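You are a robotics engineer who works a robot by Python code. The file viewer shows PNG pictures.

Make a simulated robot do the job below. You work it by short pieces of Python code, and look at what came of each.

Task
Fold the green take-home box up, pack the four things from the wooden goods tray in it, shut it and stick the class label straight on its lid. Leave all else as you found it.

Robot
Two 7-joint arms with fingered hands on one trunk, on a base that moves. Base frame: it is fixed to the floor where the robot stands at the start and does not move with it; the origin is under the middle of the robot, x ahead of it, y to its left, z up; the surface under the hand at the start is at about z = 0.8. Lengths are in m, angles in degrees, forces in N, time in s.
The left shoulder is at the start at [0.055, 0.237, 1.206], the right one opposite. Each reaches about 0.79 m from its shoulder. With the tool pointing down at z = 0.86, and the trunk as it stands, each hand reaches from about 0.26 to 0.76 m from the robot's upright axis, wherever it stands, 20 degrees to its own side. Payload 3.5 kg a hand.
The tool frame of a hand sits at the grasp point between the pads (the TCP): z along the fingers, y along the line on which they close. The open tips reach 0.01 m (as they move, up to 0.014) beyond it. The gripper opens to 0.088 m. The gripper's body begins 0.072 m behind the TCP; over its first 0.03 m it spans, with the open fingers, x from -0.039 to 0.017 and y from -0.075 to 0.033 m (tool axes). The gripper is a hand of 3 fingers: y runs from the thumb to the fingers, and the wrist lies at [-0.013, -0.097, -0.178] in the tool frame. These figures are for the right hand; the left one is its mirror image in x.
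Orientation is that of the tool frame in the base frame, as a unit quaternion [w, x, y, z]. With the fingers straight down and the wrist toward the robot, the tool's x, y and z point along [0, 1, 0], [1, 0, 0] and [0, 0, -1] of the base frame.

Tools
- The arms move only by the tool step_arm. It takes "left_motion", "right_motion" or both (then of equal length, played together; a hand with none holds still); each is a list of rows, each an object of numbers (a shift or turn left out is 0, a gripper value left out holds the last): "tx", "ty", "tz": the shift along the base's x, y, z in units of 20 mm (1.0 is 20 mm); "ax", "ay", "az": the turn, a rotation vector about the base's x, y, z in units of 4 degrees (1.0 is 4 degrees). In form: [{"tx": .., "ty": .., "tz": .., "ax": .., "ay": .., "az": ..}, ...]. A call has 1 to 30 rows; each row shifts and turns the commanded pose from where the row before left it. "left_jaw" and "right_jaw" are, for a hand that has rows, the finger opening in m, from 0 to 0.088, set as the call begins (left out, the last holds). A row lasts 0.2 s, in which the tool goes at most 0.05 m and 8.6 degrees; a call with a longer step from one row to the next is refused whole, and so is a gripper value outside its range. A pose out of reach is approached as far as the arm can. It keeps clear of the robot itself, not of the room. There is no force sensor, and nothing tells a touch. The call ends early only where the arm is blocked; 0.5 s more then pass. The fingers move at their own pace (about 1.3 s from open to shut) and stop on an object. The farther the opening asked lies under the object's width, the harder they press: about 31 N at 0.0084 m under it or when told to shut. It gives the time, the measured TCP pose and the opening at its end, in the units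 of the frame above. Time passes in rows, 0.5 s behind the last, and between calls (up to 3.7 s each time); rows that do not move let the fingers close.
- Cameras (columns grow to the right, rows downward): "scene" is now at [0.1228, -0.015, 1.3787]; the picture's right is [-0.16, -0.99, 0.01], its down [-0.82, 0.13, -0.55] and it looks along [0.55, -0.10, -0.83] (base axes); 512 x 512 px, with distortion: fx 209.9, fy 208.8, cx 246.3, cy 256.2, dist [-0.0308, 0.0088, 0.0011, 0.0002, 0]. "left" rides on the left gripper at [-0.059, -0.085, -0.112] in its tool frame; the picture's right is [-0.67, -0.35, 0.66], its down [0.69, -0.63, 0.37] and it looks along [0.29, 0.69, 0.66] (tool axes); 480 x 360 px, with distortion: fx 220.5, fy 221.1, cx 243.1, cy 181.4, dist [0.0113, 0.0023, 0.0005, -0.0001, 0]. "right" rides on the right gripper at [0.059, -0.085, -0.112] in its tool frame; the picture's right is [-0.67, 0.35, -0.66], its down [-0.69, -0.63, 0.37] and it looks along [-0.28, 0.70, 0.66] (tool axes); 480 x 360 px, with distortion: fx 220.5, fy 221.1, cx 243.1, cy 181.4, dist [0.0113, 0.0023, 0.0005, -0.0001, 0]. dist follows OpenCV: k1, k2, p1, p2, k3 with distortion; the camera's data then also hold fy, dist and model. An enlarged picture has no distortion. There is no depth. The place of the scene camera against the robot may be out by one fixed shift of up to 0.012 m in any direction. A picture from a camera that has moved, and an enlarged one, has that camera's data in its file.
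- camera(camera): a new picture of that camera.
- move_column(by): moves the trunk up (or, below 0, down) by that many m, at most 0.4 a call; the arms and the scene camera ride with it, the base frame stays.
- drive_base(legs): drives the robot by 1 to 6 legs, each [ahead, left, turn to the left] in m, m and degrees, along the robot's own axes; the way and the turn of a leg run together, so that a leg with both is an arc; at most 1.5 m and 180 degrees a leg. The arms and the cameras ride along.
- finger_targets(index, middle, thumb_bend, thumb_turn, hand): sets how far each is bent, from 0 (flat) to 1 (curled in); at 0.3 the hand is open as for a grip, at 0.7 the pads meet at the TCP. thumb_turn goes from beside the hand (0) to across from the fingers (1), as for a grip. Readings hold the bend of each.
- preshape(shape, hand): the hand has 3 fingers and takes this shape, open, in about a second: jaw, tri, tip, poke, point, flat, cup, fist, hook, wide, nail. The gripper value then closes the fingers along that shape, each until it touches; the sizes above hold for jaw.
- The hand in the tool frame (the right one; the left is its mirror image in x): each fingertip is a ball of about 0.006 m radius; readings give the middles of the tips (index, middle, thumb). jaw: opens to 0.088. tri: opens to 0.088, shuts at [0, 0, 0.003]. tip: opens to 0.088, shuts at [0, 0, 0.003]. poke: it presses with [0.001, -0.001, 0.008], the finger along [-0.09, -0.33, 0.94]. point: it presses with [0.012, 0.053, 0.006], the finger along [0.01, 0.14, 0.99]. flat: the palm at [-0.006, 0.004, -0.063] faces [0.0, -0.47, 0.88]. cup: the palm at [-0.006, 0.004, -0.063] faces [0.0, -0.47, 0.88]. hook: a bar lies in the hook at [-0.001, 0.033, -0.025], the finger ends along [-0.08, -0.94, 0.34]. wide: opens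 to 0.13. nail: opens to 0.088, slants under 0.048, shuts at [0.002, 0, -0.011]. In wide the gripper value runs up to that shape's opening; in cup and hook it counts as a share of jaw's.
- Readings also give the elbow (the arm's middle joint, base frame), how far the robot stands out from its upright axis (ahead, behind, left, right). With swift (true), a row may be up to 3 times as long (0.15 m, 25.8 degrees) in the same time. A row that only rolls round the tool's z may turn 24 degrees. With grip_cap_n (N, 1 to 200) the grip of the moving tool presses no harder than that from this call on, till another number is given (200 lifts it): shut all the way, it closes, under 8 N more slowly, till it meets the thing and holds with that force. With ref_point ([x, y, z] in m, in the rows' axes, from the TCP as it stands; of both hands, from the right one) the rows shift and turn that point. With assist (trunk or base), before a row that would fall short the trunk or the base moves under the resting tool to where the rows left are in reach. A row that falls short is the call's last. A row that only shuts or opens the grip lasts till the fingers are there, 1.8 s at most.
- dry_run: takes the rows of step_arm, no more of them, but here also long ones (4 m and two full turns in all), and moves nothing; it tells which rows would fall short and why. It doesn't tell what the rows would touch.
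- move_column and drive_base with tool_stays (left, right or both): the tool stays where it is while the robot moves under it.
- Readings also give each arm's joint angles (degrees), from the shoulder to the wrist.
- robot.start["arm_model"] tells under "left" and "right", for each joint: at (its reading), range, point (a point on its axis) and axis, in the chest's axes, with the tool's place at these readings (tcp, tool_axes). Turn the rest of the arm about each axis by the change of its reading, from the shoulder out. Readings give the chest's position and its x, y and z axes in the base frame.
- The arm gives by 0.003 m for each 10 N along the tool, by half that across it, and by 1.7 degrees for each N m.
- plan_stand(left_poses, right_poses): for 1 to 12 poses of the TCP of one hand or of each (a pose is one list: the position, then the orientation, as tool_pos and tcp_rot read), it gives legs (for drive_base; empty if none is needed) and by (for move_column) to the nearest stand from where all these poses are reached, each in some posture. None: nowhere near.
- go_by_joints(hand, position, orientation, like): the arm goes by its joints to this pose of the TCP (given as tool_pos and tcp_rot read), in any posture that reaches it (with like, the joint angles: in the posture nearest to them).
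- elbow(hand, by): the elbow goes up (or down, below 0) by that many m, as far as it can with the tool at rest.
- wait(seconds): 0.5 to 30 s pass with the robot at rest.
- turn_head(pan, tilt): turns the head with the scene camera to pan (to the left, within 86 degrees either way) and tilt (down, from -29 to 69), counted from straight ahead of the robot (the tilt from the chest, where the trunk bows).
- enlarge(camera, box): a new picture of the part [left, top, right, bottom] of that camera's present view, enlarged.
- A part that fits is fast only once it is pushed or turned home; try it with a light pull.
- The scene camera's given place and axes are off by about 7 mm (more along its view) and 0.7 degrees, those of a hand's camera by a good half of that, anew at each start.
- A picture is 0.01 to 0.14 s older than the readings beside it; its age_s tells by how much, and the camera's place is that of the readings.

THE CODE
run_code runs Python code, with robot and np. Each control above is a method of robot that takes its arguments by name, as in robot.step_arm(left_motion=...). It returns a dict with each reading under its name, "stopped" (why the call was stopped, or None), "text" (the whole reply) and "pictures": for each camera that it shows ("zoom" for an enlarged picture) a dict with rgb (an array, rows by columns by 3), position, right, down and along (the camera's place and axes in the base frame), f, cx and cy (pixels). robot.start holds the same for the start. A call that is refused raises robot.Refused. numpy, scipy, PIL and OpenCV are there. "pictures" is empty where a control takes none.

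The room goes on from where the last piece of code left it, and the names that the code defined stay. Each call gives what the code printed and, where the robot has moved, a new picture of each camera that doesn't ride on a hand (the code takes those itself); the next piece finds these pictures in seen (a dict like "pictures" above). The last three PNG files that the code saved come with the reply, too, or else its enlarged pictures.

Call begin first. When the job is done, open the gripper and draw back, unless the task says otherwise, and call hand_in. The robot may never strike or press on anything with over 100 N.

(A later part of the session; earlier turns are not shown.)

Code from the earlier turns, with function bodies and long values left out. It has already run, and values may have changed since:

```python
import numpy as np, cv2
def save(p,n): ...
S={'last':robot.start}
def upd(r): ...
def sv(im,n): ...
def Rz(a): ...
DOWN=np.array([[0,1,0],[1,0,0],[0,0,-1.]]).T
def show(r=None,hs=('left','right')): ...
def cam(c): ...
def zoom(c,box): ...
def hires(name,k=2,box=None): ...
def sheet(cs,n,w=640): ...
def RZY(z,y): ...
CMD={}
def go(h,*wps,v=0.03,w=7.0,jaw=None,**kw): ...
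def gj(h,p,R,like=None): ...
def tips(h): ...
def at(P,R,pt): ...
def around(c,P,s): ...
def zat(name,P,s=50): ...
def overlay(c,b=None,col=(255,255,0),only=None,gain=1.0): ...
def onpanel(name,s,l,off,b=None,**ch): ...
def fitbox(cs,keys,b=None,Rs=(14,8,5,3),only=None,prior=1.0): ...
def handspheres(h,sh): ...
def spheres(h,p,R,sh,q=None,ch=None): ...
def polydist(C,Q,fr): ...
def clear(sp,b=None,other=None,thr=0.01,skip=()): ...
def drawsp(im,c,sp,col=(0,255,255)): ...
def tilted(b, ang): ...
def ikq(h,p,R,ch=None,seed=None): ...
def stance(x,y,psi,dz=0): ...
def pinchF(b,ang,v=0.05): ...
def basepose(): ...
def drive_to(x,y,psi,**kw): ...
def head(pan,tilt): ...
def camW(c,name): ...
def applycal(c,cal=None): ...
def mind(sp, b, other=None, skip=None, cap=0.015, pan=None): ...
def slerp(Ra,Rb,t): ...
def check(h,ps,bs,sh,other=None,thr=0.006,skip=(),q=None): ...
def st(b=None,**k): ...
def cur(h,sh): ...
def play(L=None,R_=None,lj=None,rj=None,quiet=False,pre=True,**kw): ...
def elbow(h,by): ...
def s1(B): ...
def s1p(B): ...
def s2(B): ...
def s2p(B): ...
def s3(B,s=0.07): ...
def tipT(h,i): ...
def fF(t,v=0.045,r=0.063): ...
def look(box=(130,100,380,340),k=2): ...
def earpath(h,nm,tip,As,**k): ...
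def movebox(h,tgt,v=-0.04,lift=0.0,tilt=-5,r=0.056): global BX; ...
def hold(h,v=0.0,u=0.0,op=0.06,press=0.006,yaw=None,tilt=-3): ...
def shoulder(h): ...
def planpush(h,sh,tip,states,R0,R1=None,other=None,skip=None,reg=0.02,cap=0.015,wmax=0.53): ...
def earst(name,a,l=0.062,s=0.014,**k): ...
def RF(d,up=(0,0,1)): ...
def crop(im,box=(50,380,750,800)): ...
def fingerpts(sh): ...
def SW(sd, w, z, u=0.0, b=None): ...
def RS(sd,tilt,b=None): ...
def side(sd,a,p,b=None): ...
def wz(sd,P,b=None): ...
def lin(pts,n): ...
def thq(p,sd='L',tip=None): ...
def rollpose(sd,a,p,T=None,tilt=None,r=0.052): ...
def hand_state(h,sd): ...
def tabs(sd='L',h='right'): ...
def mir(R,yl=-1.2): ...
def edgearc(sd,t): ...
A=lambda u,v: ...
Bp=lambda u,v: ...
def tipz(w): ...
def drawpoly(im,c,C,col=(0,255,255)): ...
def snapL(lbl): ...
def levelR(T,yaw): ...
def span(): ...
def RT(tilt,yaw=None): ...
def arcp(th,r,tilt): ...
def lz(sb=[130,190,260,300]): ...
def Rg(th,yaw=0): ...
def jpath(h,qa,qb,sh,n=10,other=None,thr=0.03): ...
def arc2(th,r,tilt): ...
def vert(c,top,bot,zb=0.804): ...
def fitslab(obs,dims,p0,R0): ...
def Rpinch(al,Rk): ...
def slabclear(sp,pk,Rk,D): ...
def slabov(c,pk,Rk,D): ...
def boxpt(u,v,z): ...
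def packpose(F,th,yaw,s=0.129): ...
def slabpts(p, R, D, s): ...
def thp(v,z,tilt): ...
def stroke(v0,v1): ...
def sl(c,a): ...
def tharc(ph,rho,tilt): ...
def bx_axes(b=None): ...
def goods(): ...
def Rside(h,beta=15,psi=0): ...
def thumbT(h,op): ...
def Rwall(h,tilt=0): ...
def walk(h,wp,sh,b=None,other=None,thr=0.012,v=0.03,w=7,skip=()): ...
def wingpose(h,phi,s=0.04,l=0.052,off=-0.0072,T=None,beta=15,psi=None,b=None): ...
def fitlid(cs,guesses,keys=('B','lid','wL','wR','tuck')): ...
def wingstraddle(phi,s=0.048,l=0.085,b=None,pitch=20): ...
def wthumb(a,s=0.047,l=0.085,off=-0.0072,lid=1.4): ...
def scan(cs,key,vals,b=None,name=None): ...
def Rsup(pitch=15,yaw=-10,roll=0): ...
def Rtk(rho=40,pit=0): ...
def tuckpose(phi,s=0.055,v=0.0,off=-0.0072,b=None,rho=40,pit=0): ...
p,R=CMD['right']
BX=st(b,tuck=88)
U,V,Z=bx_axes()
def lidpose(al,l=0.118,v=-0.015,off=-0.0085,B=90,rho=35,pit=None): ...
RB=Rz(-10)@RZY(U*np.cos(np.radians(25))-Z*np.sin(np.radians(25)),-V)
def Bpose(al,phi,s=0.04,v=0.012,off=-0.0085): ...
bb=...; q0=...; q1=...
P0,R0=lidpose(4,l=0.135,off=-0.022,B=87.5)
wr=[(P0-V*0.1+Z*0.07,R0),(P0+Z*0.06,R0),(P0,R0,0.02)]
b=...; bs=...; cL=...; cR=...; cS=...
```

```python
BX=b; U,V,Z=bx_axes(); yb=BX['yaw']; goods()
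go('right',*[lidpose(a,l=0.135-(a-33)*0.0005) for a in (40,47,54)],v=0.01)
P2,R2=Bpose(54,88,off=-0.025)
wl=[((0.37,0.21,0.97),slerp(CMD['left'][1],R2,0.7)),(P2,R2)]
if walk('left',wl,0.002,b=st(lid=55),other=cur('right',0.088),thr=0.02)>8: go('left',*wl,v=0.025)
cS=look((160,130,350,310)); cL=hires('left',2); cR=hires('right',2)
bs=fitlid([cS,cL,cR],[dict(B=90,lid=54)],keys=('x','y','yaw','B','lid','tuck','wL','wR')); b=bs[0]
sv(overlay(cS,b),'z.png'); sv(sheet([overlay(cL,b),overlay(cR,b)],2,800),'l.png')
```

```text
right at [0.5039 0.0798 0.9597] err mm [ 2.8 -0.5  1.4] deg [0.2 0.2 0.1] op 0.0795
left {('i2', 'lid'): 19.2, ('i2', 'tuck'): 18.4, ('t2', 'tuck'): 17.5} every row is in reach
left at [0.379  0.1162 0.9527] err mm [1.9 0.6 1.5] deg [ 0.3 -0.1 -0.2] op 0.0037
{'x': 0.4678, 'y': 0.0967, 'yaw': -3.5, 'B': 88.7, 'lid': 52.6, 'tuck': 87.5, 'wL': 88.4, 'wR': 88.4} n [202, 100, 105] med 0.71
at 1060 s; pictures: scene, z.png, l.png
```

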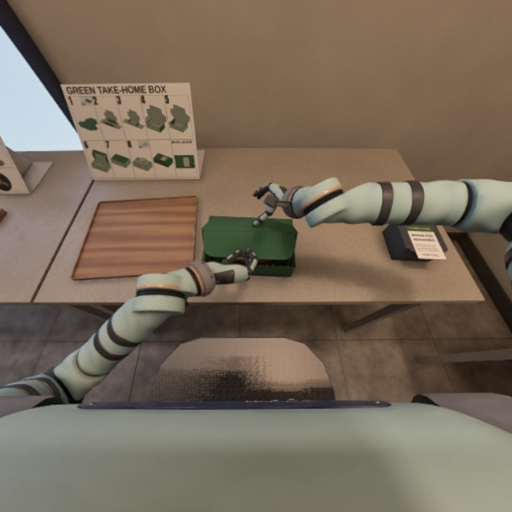

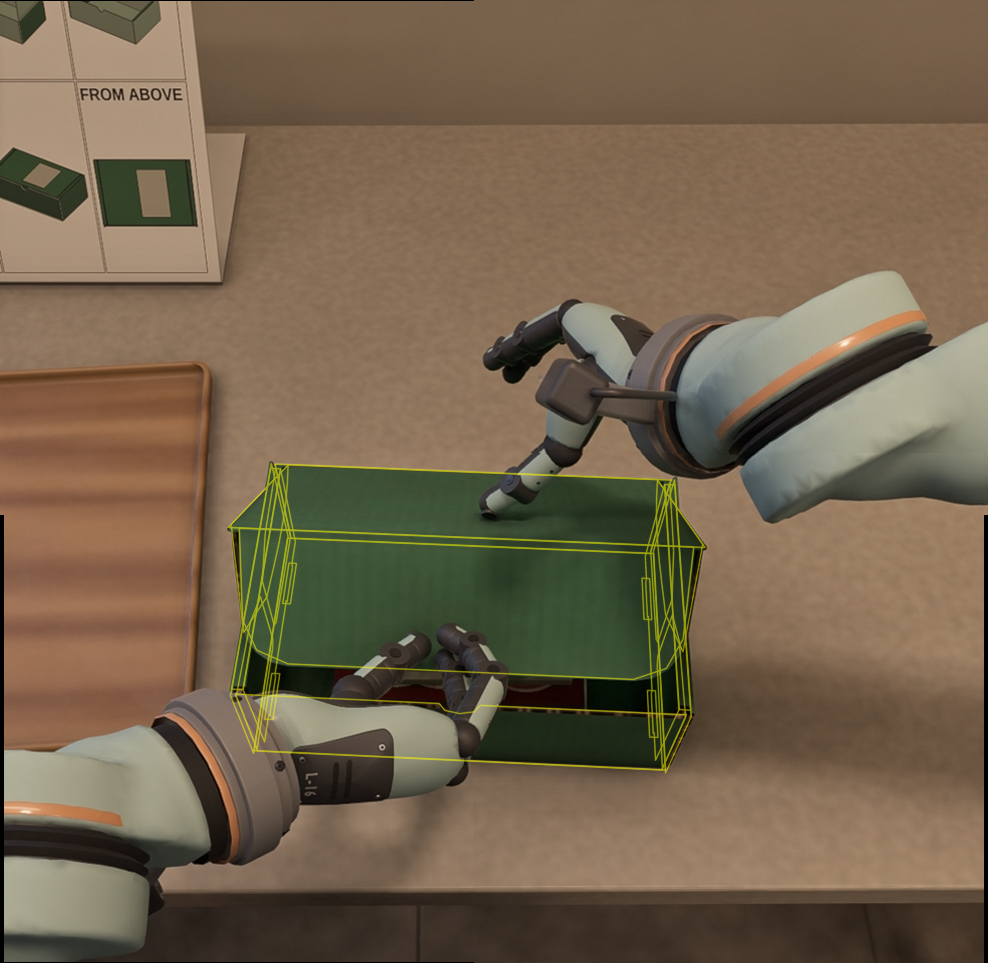

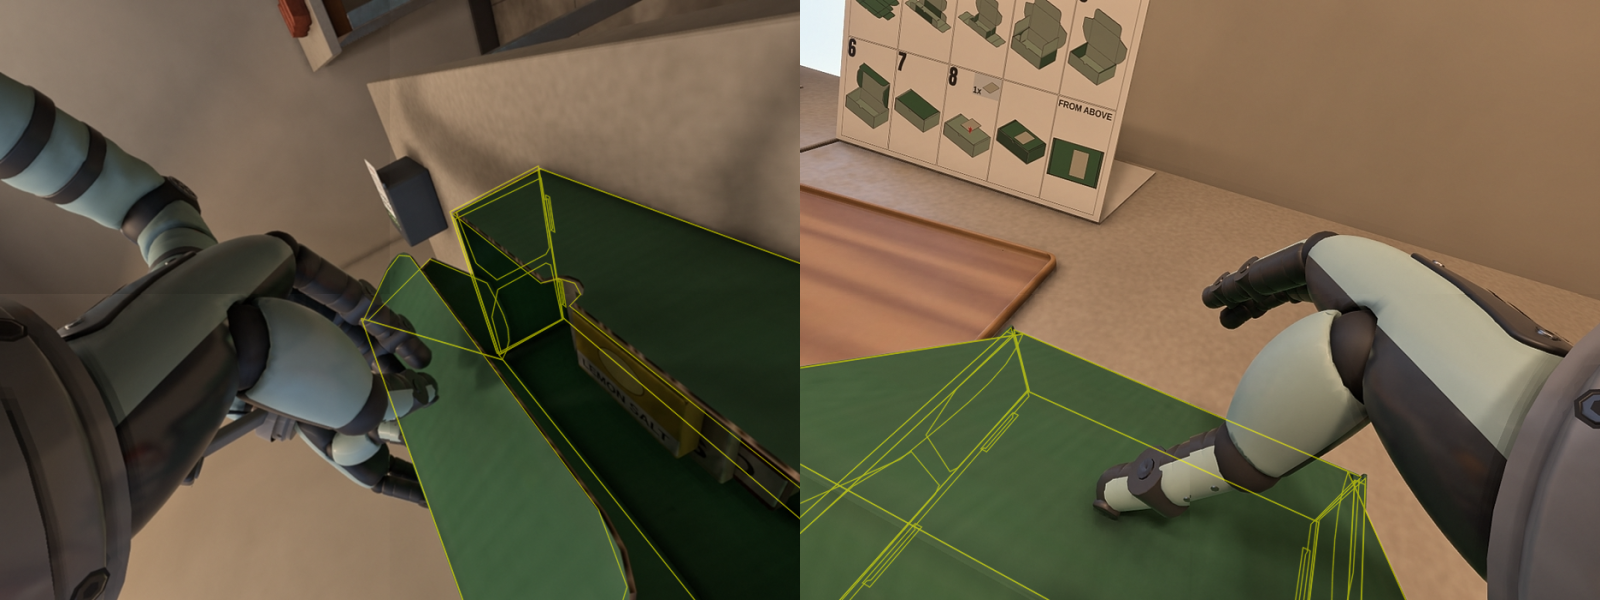

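```python
BX=b; U,V,Z=bx_axes(); yb=BX['yaw']; goods()
LS=[Bpose(52,88,s=0.043,off=-0.014)]+[Bpose(a,p_,s=0.043) for a,p_ in ((52,88),(53,93),(54.5,98),(56,102),(58,105),(60,107))]
RS_=[lidpose(a+2.5,l=0.124) for a in (52,52,53,54.5,56,58,60)]
play(L=LS,R_=RS_)
cS=look((160,130,350,310)); cL=hires('left',2)
bs=fitlid([cS,cL],[dict(B=88,lid=62,tuck=104)],keys=('x','y','yaw','B','lid','tuck','F')); b=bs[0]
print(((onpanel('tuck',0.0675,0,0,b)-np.array([b['x'],b['y'],0]))@np.array([U,V,Z]).T).round(4))
sv(sheet([overlay(cS,b),overlay(cL,b),cL],2,800),'l.png')
```

```text
left at [0.394  0.1137 0.9143] err mm [ 0.5 -0.1  0.5] deg [ 0.2 -0.1 -0.2] op 0.0037
right at [0.4912 0.0788 0.9449] err mm [ 1.9 -0.9 -0.4] deg [ 0.6  0.4 -0. ] op 0.0796
{'x': 0.4692, 'y': 0.097, 'yaw': -3.3, 'B': 89.1, 'lid': 62.4, 'tuck': 103.2, 'F': 87.6} n [177, 95] med 0.6
[-0.0731 -0.0002  0.8839]
at 1068 s; pictures: scene, l.png
```

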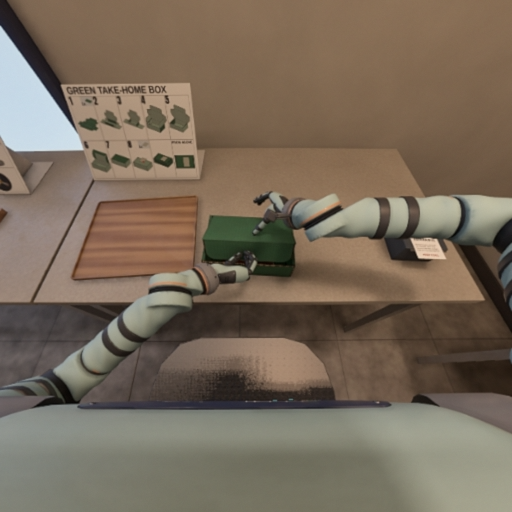

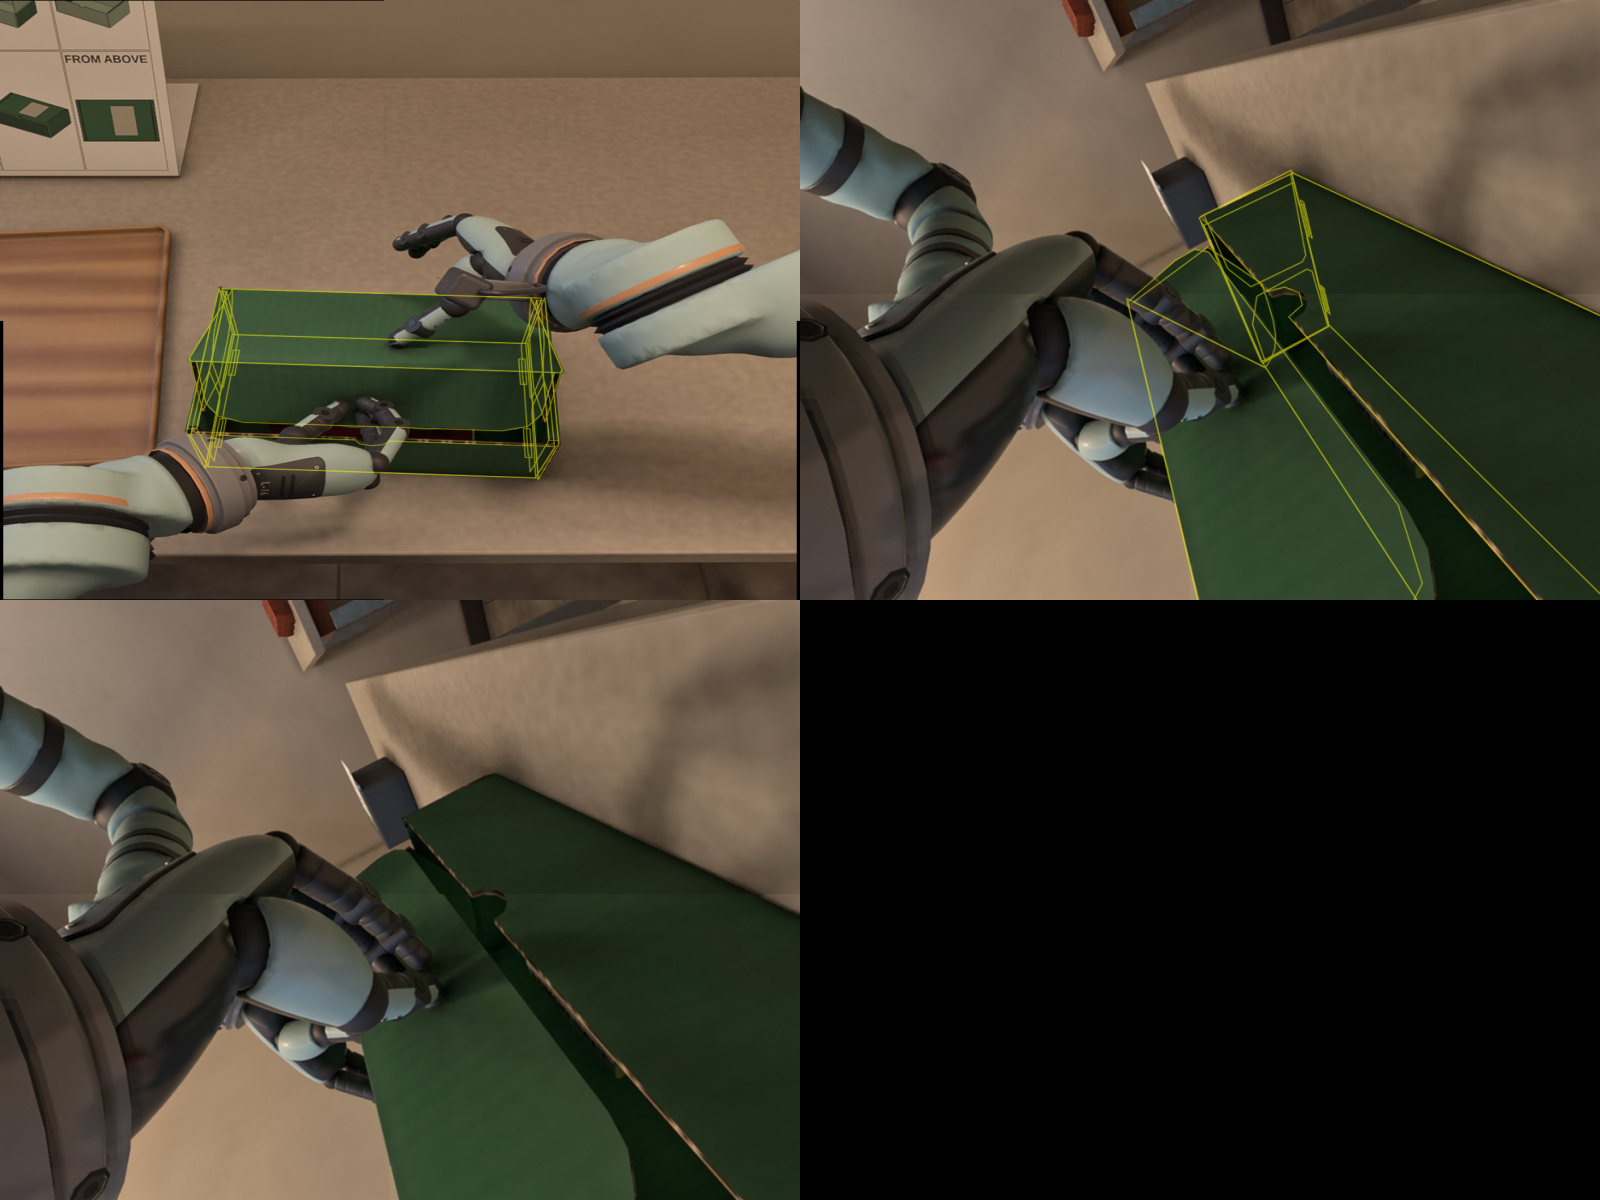

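```python
LS=[Bpose(a,107,s=s_) for a,s_ in ((62,0.042),(64,0.040),(66,0.038),(68,0.036))]
RS_=[lidpose(a+2.0,l=0.124) for a in (62,64,66,68)]
play(L=LS,R_=RS_)
c1=cam('left')
p,R=CMD['left']; go('left',(p-U*0.008+Z*0.002,R),(p-U*0.03+Z*0.01,R),v=0.01)
cS=look((160,130,350,310)); cL=hires('left',2)
bs=fitlid([cS,cL],[dict(B=89,lid=70,tuck=97,F=87)],keys=('x','y','yaw','B','lid','tuck','F')); b=bs[0]
sv(sheet([c1,cS,cL],2,800),'l.png')
```

```text
left at [0.3897 0.1141 0.8998] err mm [-0.8  0.2  0.5] deg [ 0.1 -0.1 -0.3] op 0.0027
right at [0.4856 0.0788 0.9346] err mm [ 4.  -1.4  1.8] deg [ 0.2  0.4 -0.4] op 0.0843
left at [0.3609 0.1158 0.9098] err mm [0.4 0.  0.5] deg [ 0.2 -0.1 -0.2] op 0.0026
{'x': 0.4703, 'y': 0.0966, 'yaw': -3.7, 'B': 89.7, 'lid': 70.3, 'tuck': 99.2, 'F': 87.1} n [170, 93] med 0.4
at 1070 s; pictures: scene, l.png
```

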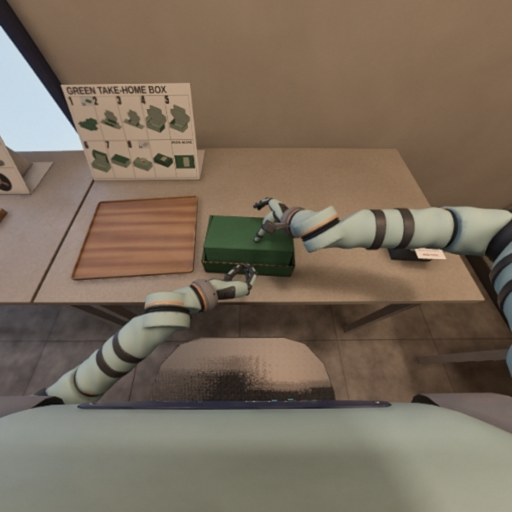

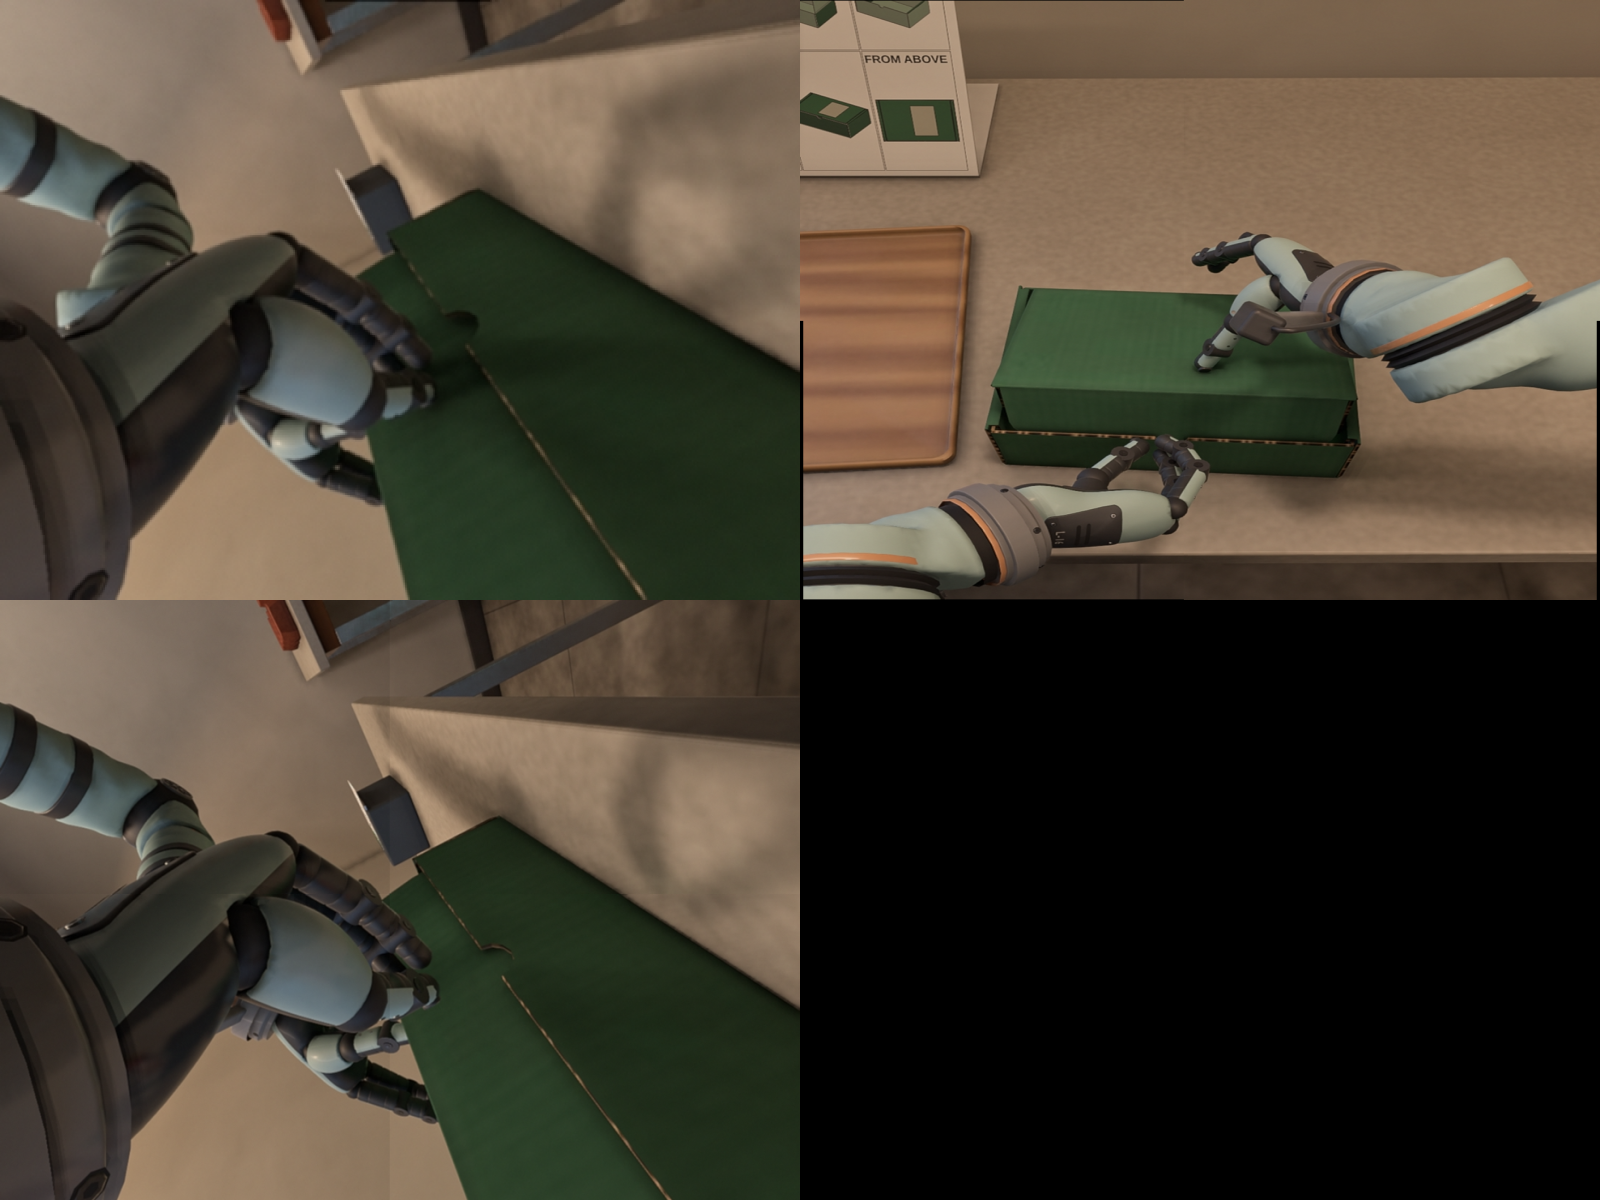

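```python
BX=b; U,V,Z=bx_axes(); yb=BX['yaw']; goods()
p,R=CMD['left']; go('left',(p-U*0.01+V*0.12+Z*0.01,Rz(-15)@R),v=0.03)
go('right',*[lidpose(a,l=0.124) for a in (74,78,82,86)],v=0.008); print(tips('right')[2])
for a in (88.5,90.5,92,93.5):
    go('right',lidpose(a,l=0.124)); print(a,tips('right')[2],tipT('right',2))
cS=look((160,130,350,310)); cL=hires('left',2)
bs=fitlid([cS,cL],[dict(B=90,lid=90,tuck=92,F=88)],keys=('x','y','yaw','B','lid','F')); b=bs[0]
sv(sheet([cS,cL,cam('right')],2,800),'l.png')
```

```text
left at [0.3584 0.2364 0.9206] err mm [0.1 0.2 1.3] deg [-0.1  0.2 -0.2] op 0.0026
right at [0.4766 0.0813 0.9036] err mm [ 2.8  0.5 -0.1] deg [0.4 0.  0.2] op 0.0845
[0.428  0.0849 0.8924]
right at [0.4769 0.0796 0.8994] err mm [ 3.9 -1.3  0.5] deg [0.4 0.3 0.3] op 0.0855
88.5 [0.4284 0.0832 0.8878] [-0.0002 -0.05    0.0012]
right at [0.476  0.0819 0.8966] err mm [3.5 1.1 1.5] deg [0.5 0.4 0.3] op 0.0855
90.5 [0.4276 0.0855 0.8845] [-0.0002 -0.05    0.0012]
right at [0.4763 0.0814 0.8919] err mm [ 4.1  0.5 -0.3] deg [0.3 0.2 0. ] op 0.0816
92 [0.4281 0.0851 0.8793] [-0.0002 -0.05    0.0012]
right at [0.475  0.0784 0.8909] err mm [ 2.9 -2.5  1.6] deg [0.4 0.6 0.1] op 0.0792
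93.5 [0.4257 0.0836 0.8793] [ 0.0018 -0.0509  0.001 ]
{'x': 0.4718, 'y': 0.1088, 'yaw': -3.9, 'B': 90.3, 'lid': 92.5, 'F': 86.4} n [240, 167] med 0.84
at 1083 s; pictures: scene, l.png
```

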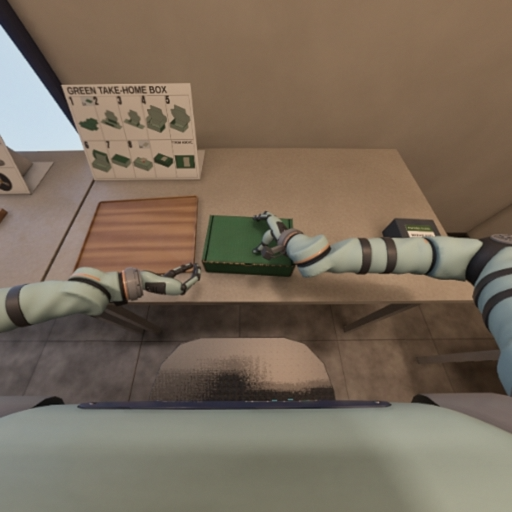

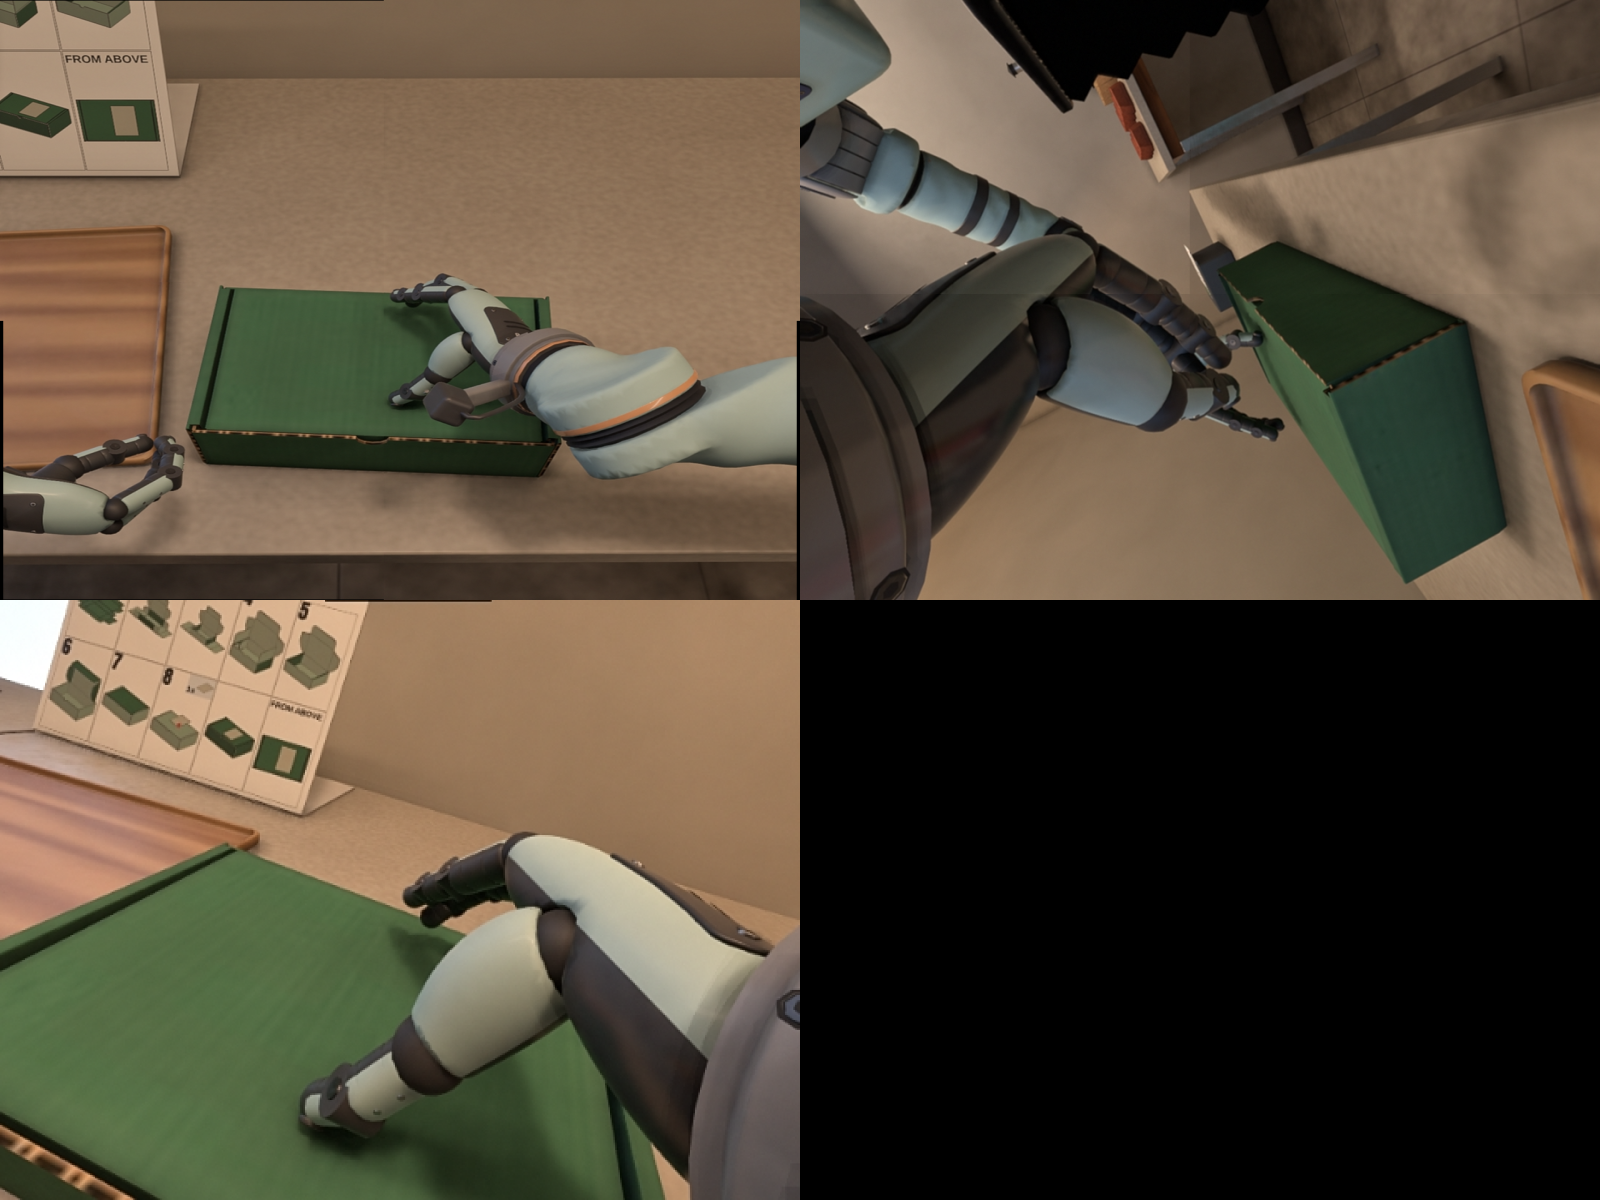

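```python
upd(robot.wait(seconds=30))
print(tips('right')[2])
p,R=CMD['right']; go('right',(p+Z*0.008,R,0.003),(p+Z*0.03,R,0.006),(p+Z*0.06-V*0.18,R),v=0.03)
c0=hires('left',2)
upd(robot.wait(seconds=10))
cS=look((160,190,350,310)); cL=hires('left',2)
sv(sheet([c0,cL,cam('right')],2,800),'l.png'); save(cS,'z.png')
```

```text
[0.4284 0.0834 0.8811]
right at [ 0.4653 -0.1005  0.9481] err mm [ 4.9 -1.8 -1.2] deg [0.4 0.3 0.2] op 0.0865
at 1129 s; pictures: scene, l.png, z.png
```

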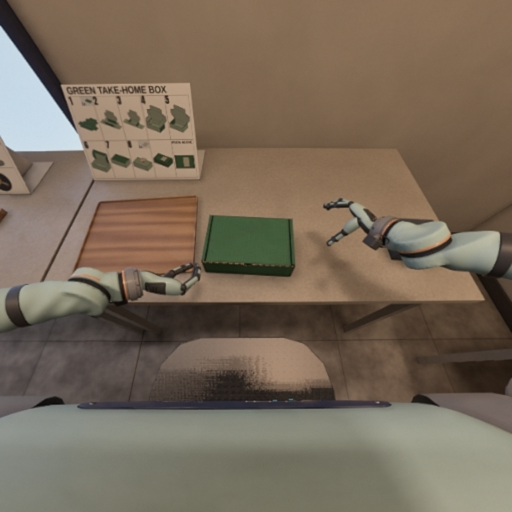

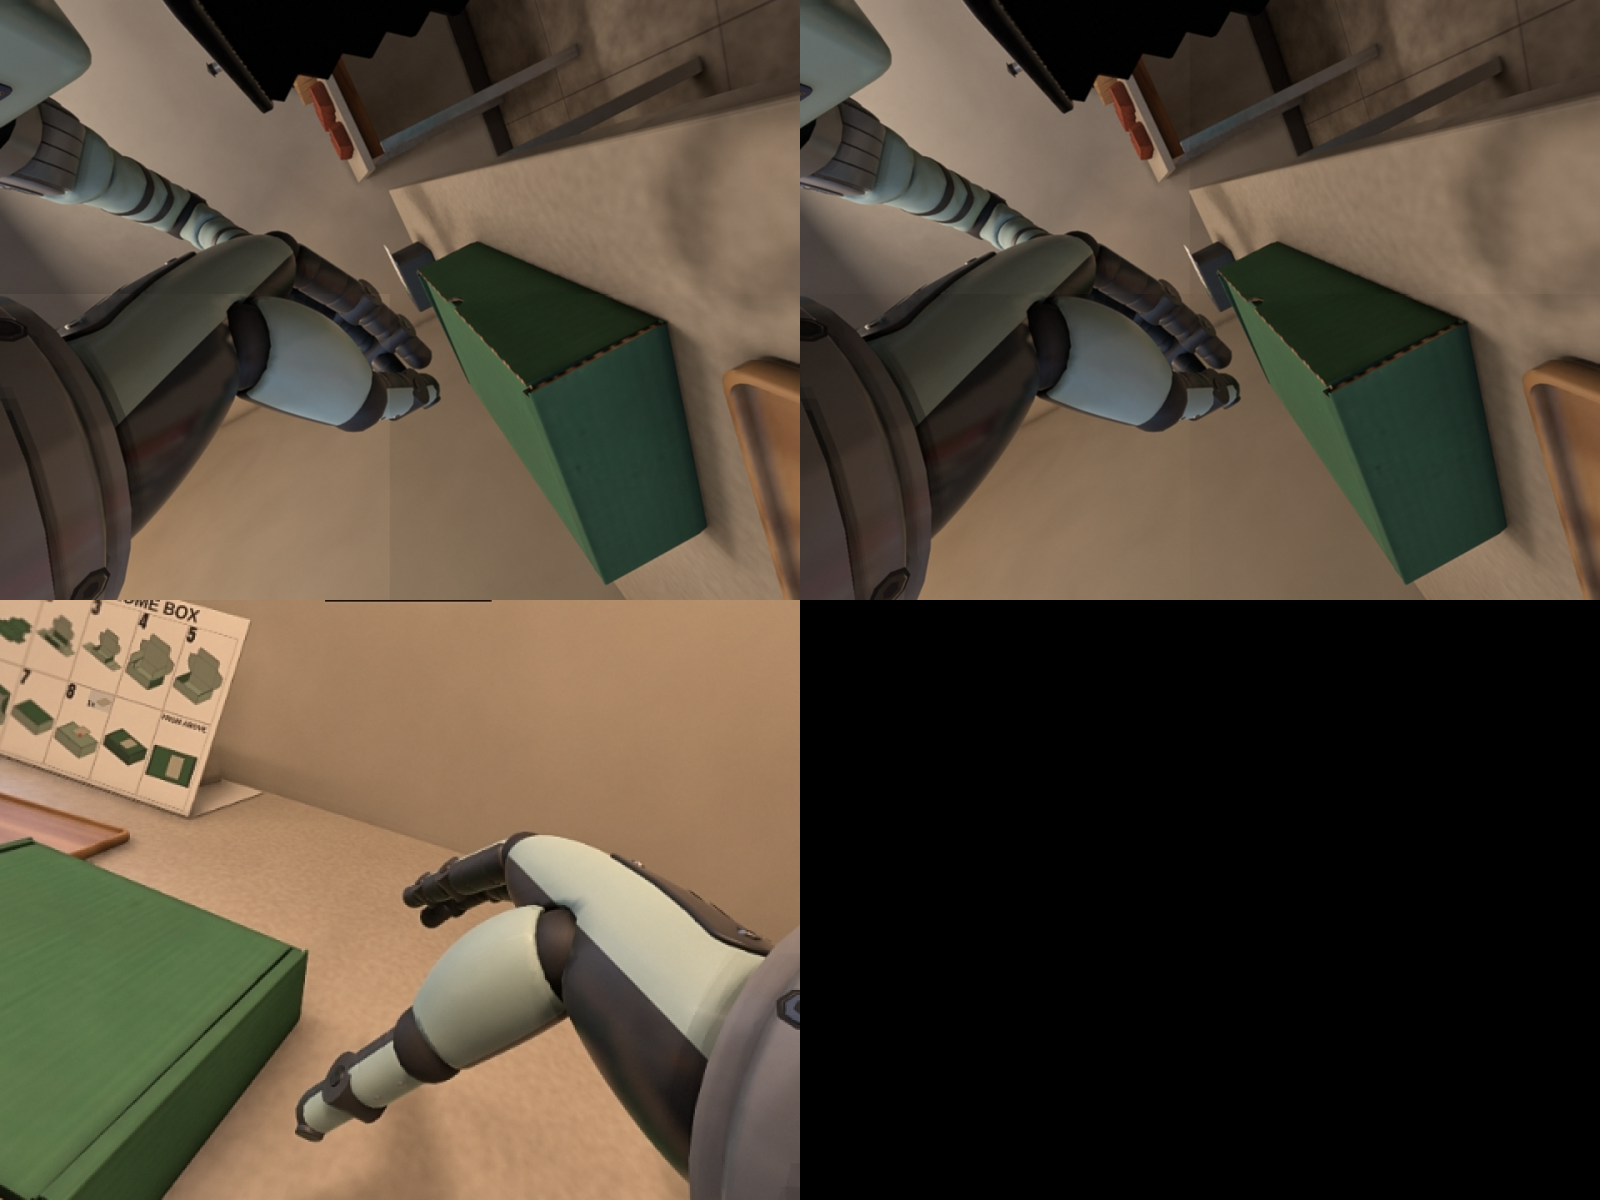

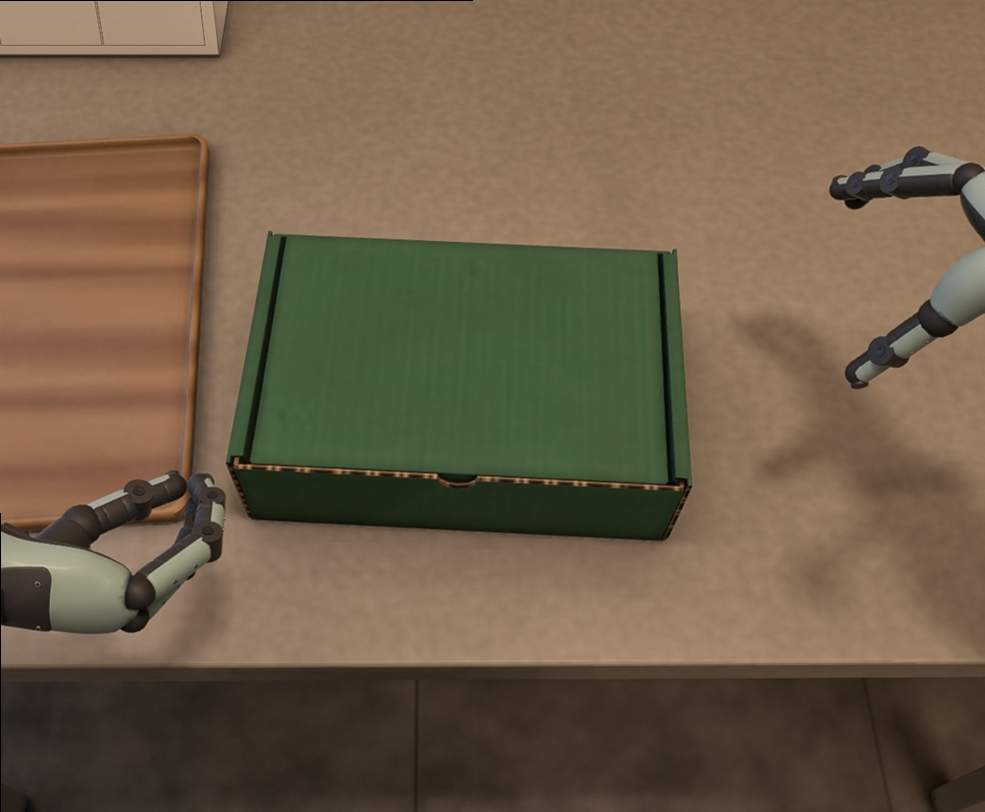

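```python
a=zoom('right',[70,55,150,130]); b_=zoom('scene',[135,140,200,185]); d=zoom('scene',[375,205,455,270])
sv(np.hstack([cv2.resize(a['rgb'],(int(a['rgb'].shape[1]*700/a['rgb'].shape[0]),700),interpolation=cv2.INTER_CUBIC),cv2.resize(b_['rgb'],(700,700),interpolation=cv2.INTER_CUBIC)]),'l.png'); save(d,'z.png'); show()
```

```text
left [0.3589 0.2349 0.9187] z [ 0.793 -0.436 -0.425] y [-0.481 -0.877  0.002] open 0.0026 jaw elb [0.149 0.638 1.108] j [22.5, 75.4, -58.1, 135.7, 59.2, -3.8, -82.0]
right [ 0.4634 -0.1001  0.9483] z [ 0.23   0.565 -0.792] y [ 0.969 -0.062  0.237] open 0.0865 jaw elb [ 0.173 -0.406  1.194] j [47.1, 87.1, -71.9, 129.9, 2.0, -31.5, 137.7]
t 1128.6 stopped None chest [0.0227 0.1174 1.1962]
at 1129 s; pictures: l.png, z.png
```

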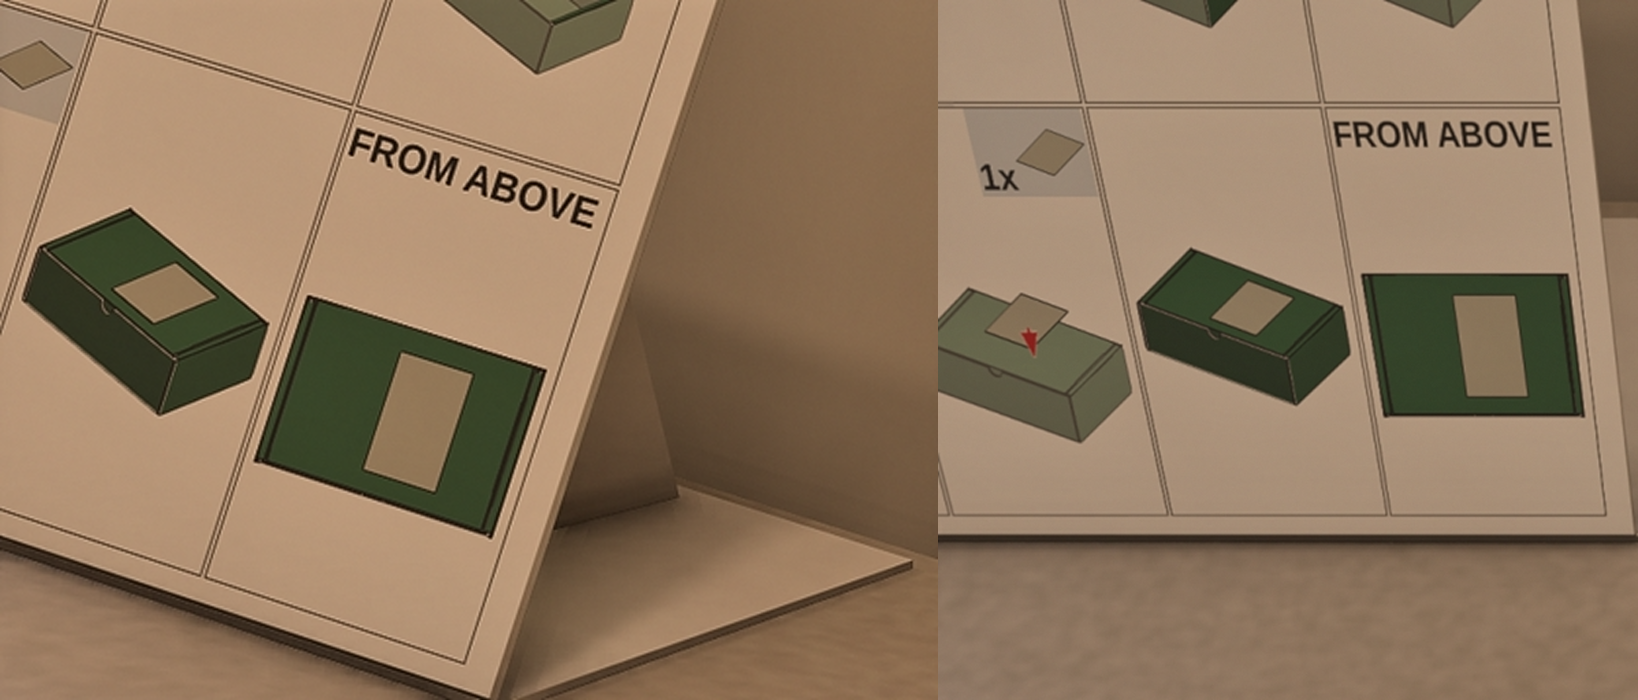

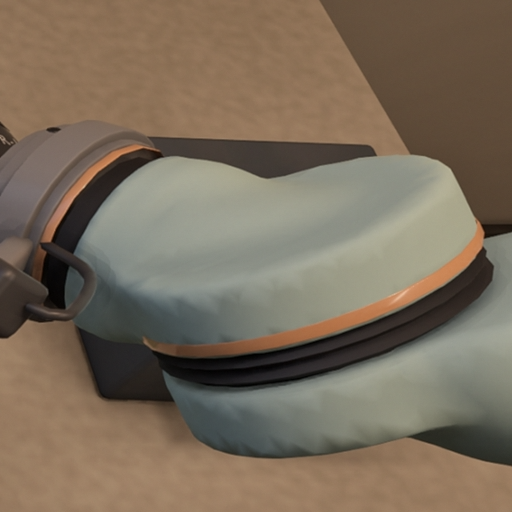

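```python
H=cv2.getPerspectiveTransform(np.float32([(308,296),(546,371),(492,537),(255,461)]),np.float32([(0.1245,0.0805),(-0.1245,0.0805),(-0.1245,-0.0805),(0.1245,-0.0805)]))
Lc=cv2.perspectiveTransform(np.float32([[(402,352),(473,375),(436,492),(363,470)]]),H)[0]; print(Lc,Lc.mean(0))
p,R=CMD['left']; go('left',((0.36,0.30,0.98),slerp(R,RT(-30,15),0.5)),((0.37,0.33,1.0),RT(-30,15)),v=0.03)
p,R=CMD['right']; go('right',((0.45,-0.12,1.0),R),v=0.03)
Rv=Rz(25)@DOWN
qb,e,mg=ikq('right',(0.42,-0.2,1.0),Rg(20,45),None,[0,70,10,112,135,-88,12]); print(qb.round(0),mg)
jpath('right',np.array(S['last']['right_joint angles']),qb,0.088,n=6,thr=0.05); show()
```

```text
[[ 0.0176  0.0573]
 [-0.0568  0.0568]
 [-0.0577 -0.0567]
 [ 0.0185 -0.0578]] [-0.0196 -0.0001]
left at [0.3699 0.3278 1.0004] err mm [-0.1 -2.2  0.4] deg [ 0.1  0.1 -0.3] op 0.0026
right at [ 0.4543 -0.1207  0.9998] err mm [ 4.3 -0.7 -0.2] deg [0.3 0.2 0.1] op 0.0865
[ 17.  69.  -1. 107. 130. -91.  11.] 33.753466301026265
   0.0 [ 0.45  -0.119  1.001] [ 0.23  0.56 -0.79] {}
   0.2 [ 0.488 -0.144  0.997] [ 0.29  0.4  -0.87] {}
   0.3 [ 0.503 -0.169  0.988] [ 0.24  0.24 -0.94] {}
   0.5 [ 0.497 -0.186  0.977] [ 0.09  0.15 -0.98] {}
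   0.7 [ 0.477 -0.193  0.972] [-0.09  0.13 -0.99] {}
   0.8 [ 0.448 -0.195  0.979] [-0.22  0.16 -0.96] {}
   1.0 [ 0.42 -0.2   1.  ] [-0.24  0.24 -0.94] {}
left [0.3702 0.3279 1.0008] z [ 0.125 -0.483 -0.867] y [ 0.221 -0.838  0.499] open 0.0026 jaw elb [0.161 0.636 1.288] j [96.8, 99.0, -124.3, 126.9, 4.8, 35.3, 43.9]
right [ 0.4543 -0.1207  0.9998] z [ 0.232  0.564 -0.793] y [ 0.969 -0.063  0.238] open 0.0865 jaw elb [ 0.143 -0.412  1.246] j [53.5, 97.7, -73.5, 134.9, 7.4, -26.1, 136.0]
t 1133.1 stopped None chest [0.0214 0.119  1.1973]
at 1133 s; pictures: scene
```

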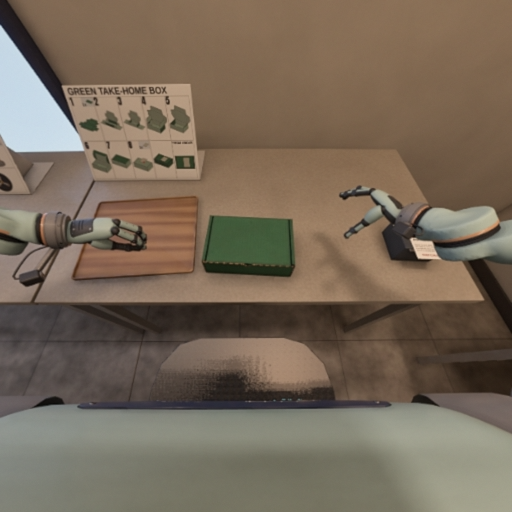

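```python
gj('right',(0.42,-0.2,1.0),Rg(20,45),qb)
go('right',((0.38,-0.27,1.02),Rg(20,45)))
drive_to(-0.02,-0.17,0)
show()
cS=zoom('scene',around(cam('scene'),np.array([0.47,-0.405,0.87]),45)); save(cS,'z.png')
sv(sheet([cam('left'),cam('right')],2,800),'l.png')
```

```text
right gj err [0.3035 0.5594 0.6   ] [-0.0312  0.0573 -0.2808] [] [16.1, 68.5, 0.0, 108.3, 129.9, -92.3, 12.6]
right at [ 0.3799 -0.2709  1.0199] err mm [-0.1 -0.9 -0.1] deg [-0.1 -0.2 -0.2] op 0.0865
base [-0.0192 -0.1714 -0.3   ] None []
left [0.327  0.0386 0.9997] z [ 0.125 -0.481 -0.868] y [ 0.221 -0.839  0.497] open 0.0026 jaw elb [0.112 0.343 1.288] j [97.0, 99.1, -124.3, 127.0, 4.6, 35.2, 44.2]
right [ 0.3358 -0.5616  1.0205] z [-0.244  0.241 -0.939] y [ 0.708  0.706 -0.003] open 0.0865 jaw elb [ 0.037 -0.703  1.122] j [1.1, 74.9, 15.1, 105.1, 142.0, -97.4, 4.3]
t 1139.9 stopped None chest [-0.0217 -0.174   1.1974]
at 1140 s; pictures: scene, z.png, l.png
```

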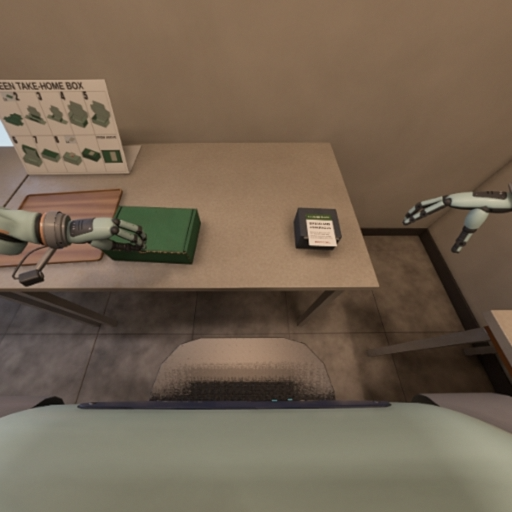

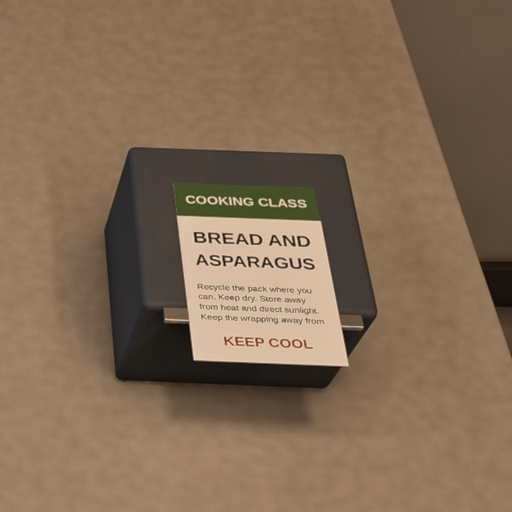

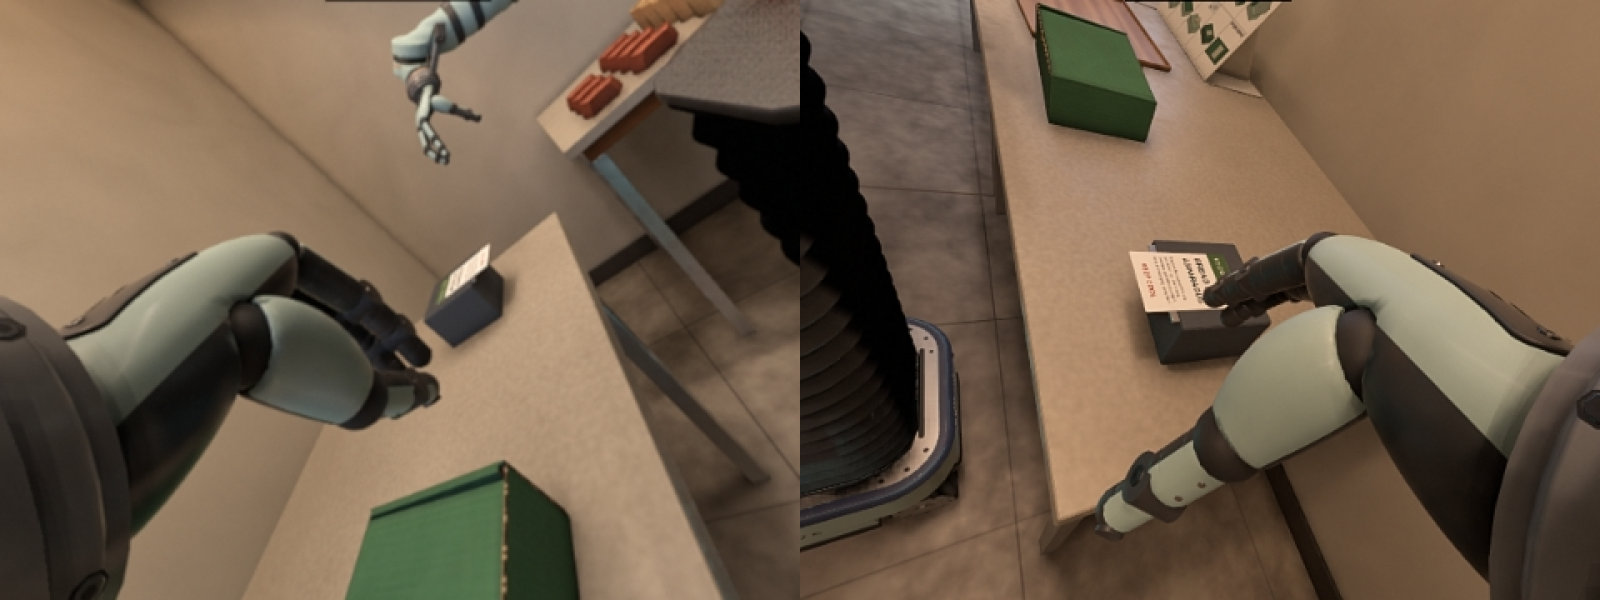

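```python
Rv=RT(-55,0)
wl=[((0.38,-0.12,0.97),slerp(CMD['left'][1],Rv,0.6)),((0.46,-0.27,0.93),Rv)]
if walk('left',wl,0.002,thr=0.03)>15: go('left',*wl,v=0.035)
Pl=np.array([0.455,-0.40,0.875])
cl=zat('left',Pl,75); cr=zat('right',Pl,45); cS=zat('scene',Pl,32)
for c,n in ((cl,'l.png'),(cr,'r.png'),(cS,'z.png')): sv(cv2.resize(c['rgb'],None,fx=2,fy=2,interpolation=cv2.INTER_CUBIC),n); print(c['rgb'].shape)
```

```text
left {('wrist', 'lid'): 14.5, ('arm', 'lid'): 3.2, ('wrist', 'tuck'): 19.4, ('arm', 'tuck'): 4.0, ('flange', 'lid'): 24.5, ('flange', 'wR'): 24.5, ('arm', 'wR'): 3.2, ('wrist', 'wR'): 14.5, ('flange', 'tuck'): 29.4} every row is in reach
(358, 480, 3)
(358, 480, 3)
(512, 512, 3)
at 1140 s; pictures: scene, l.png, r.png, z.png
```

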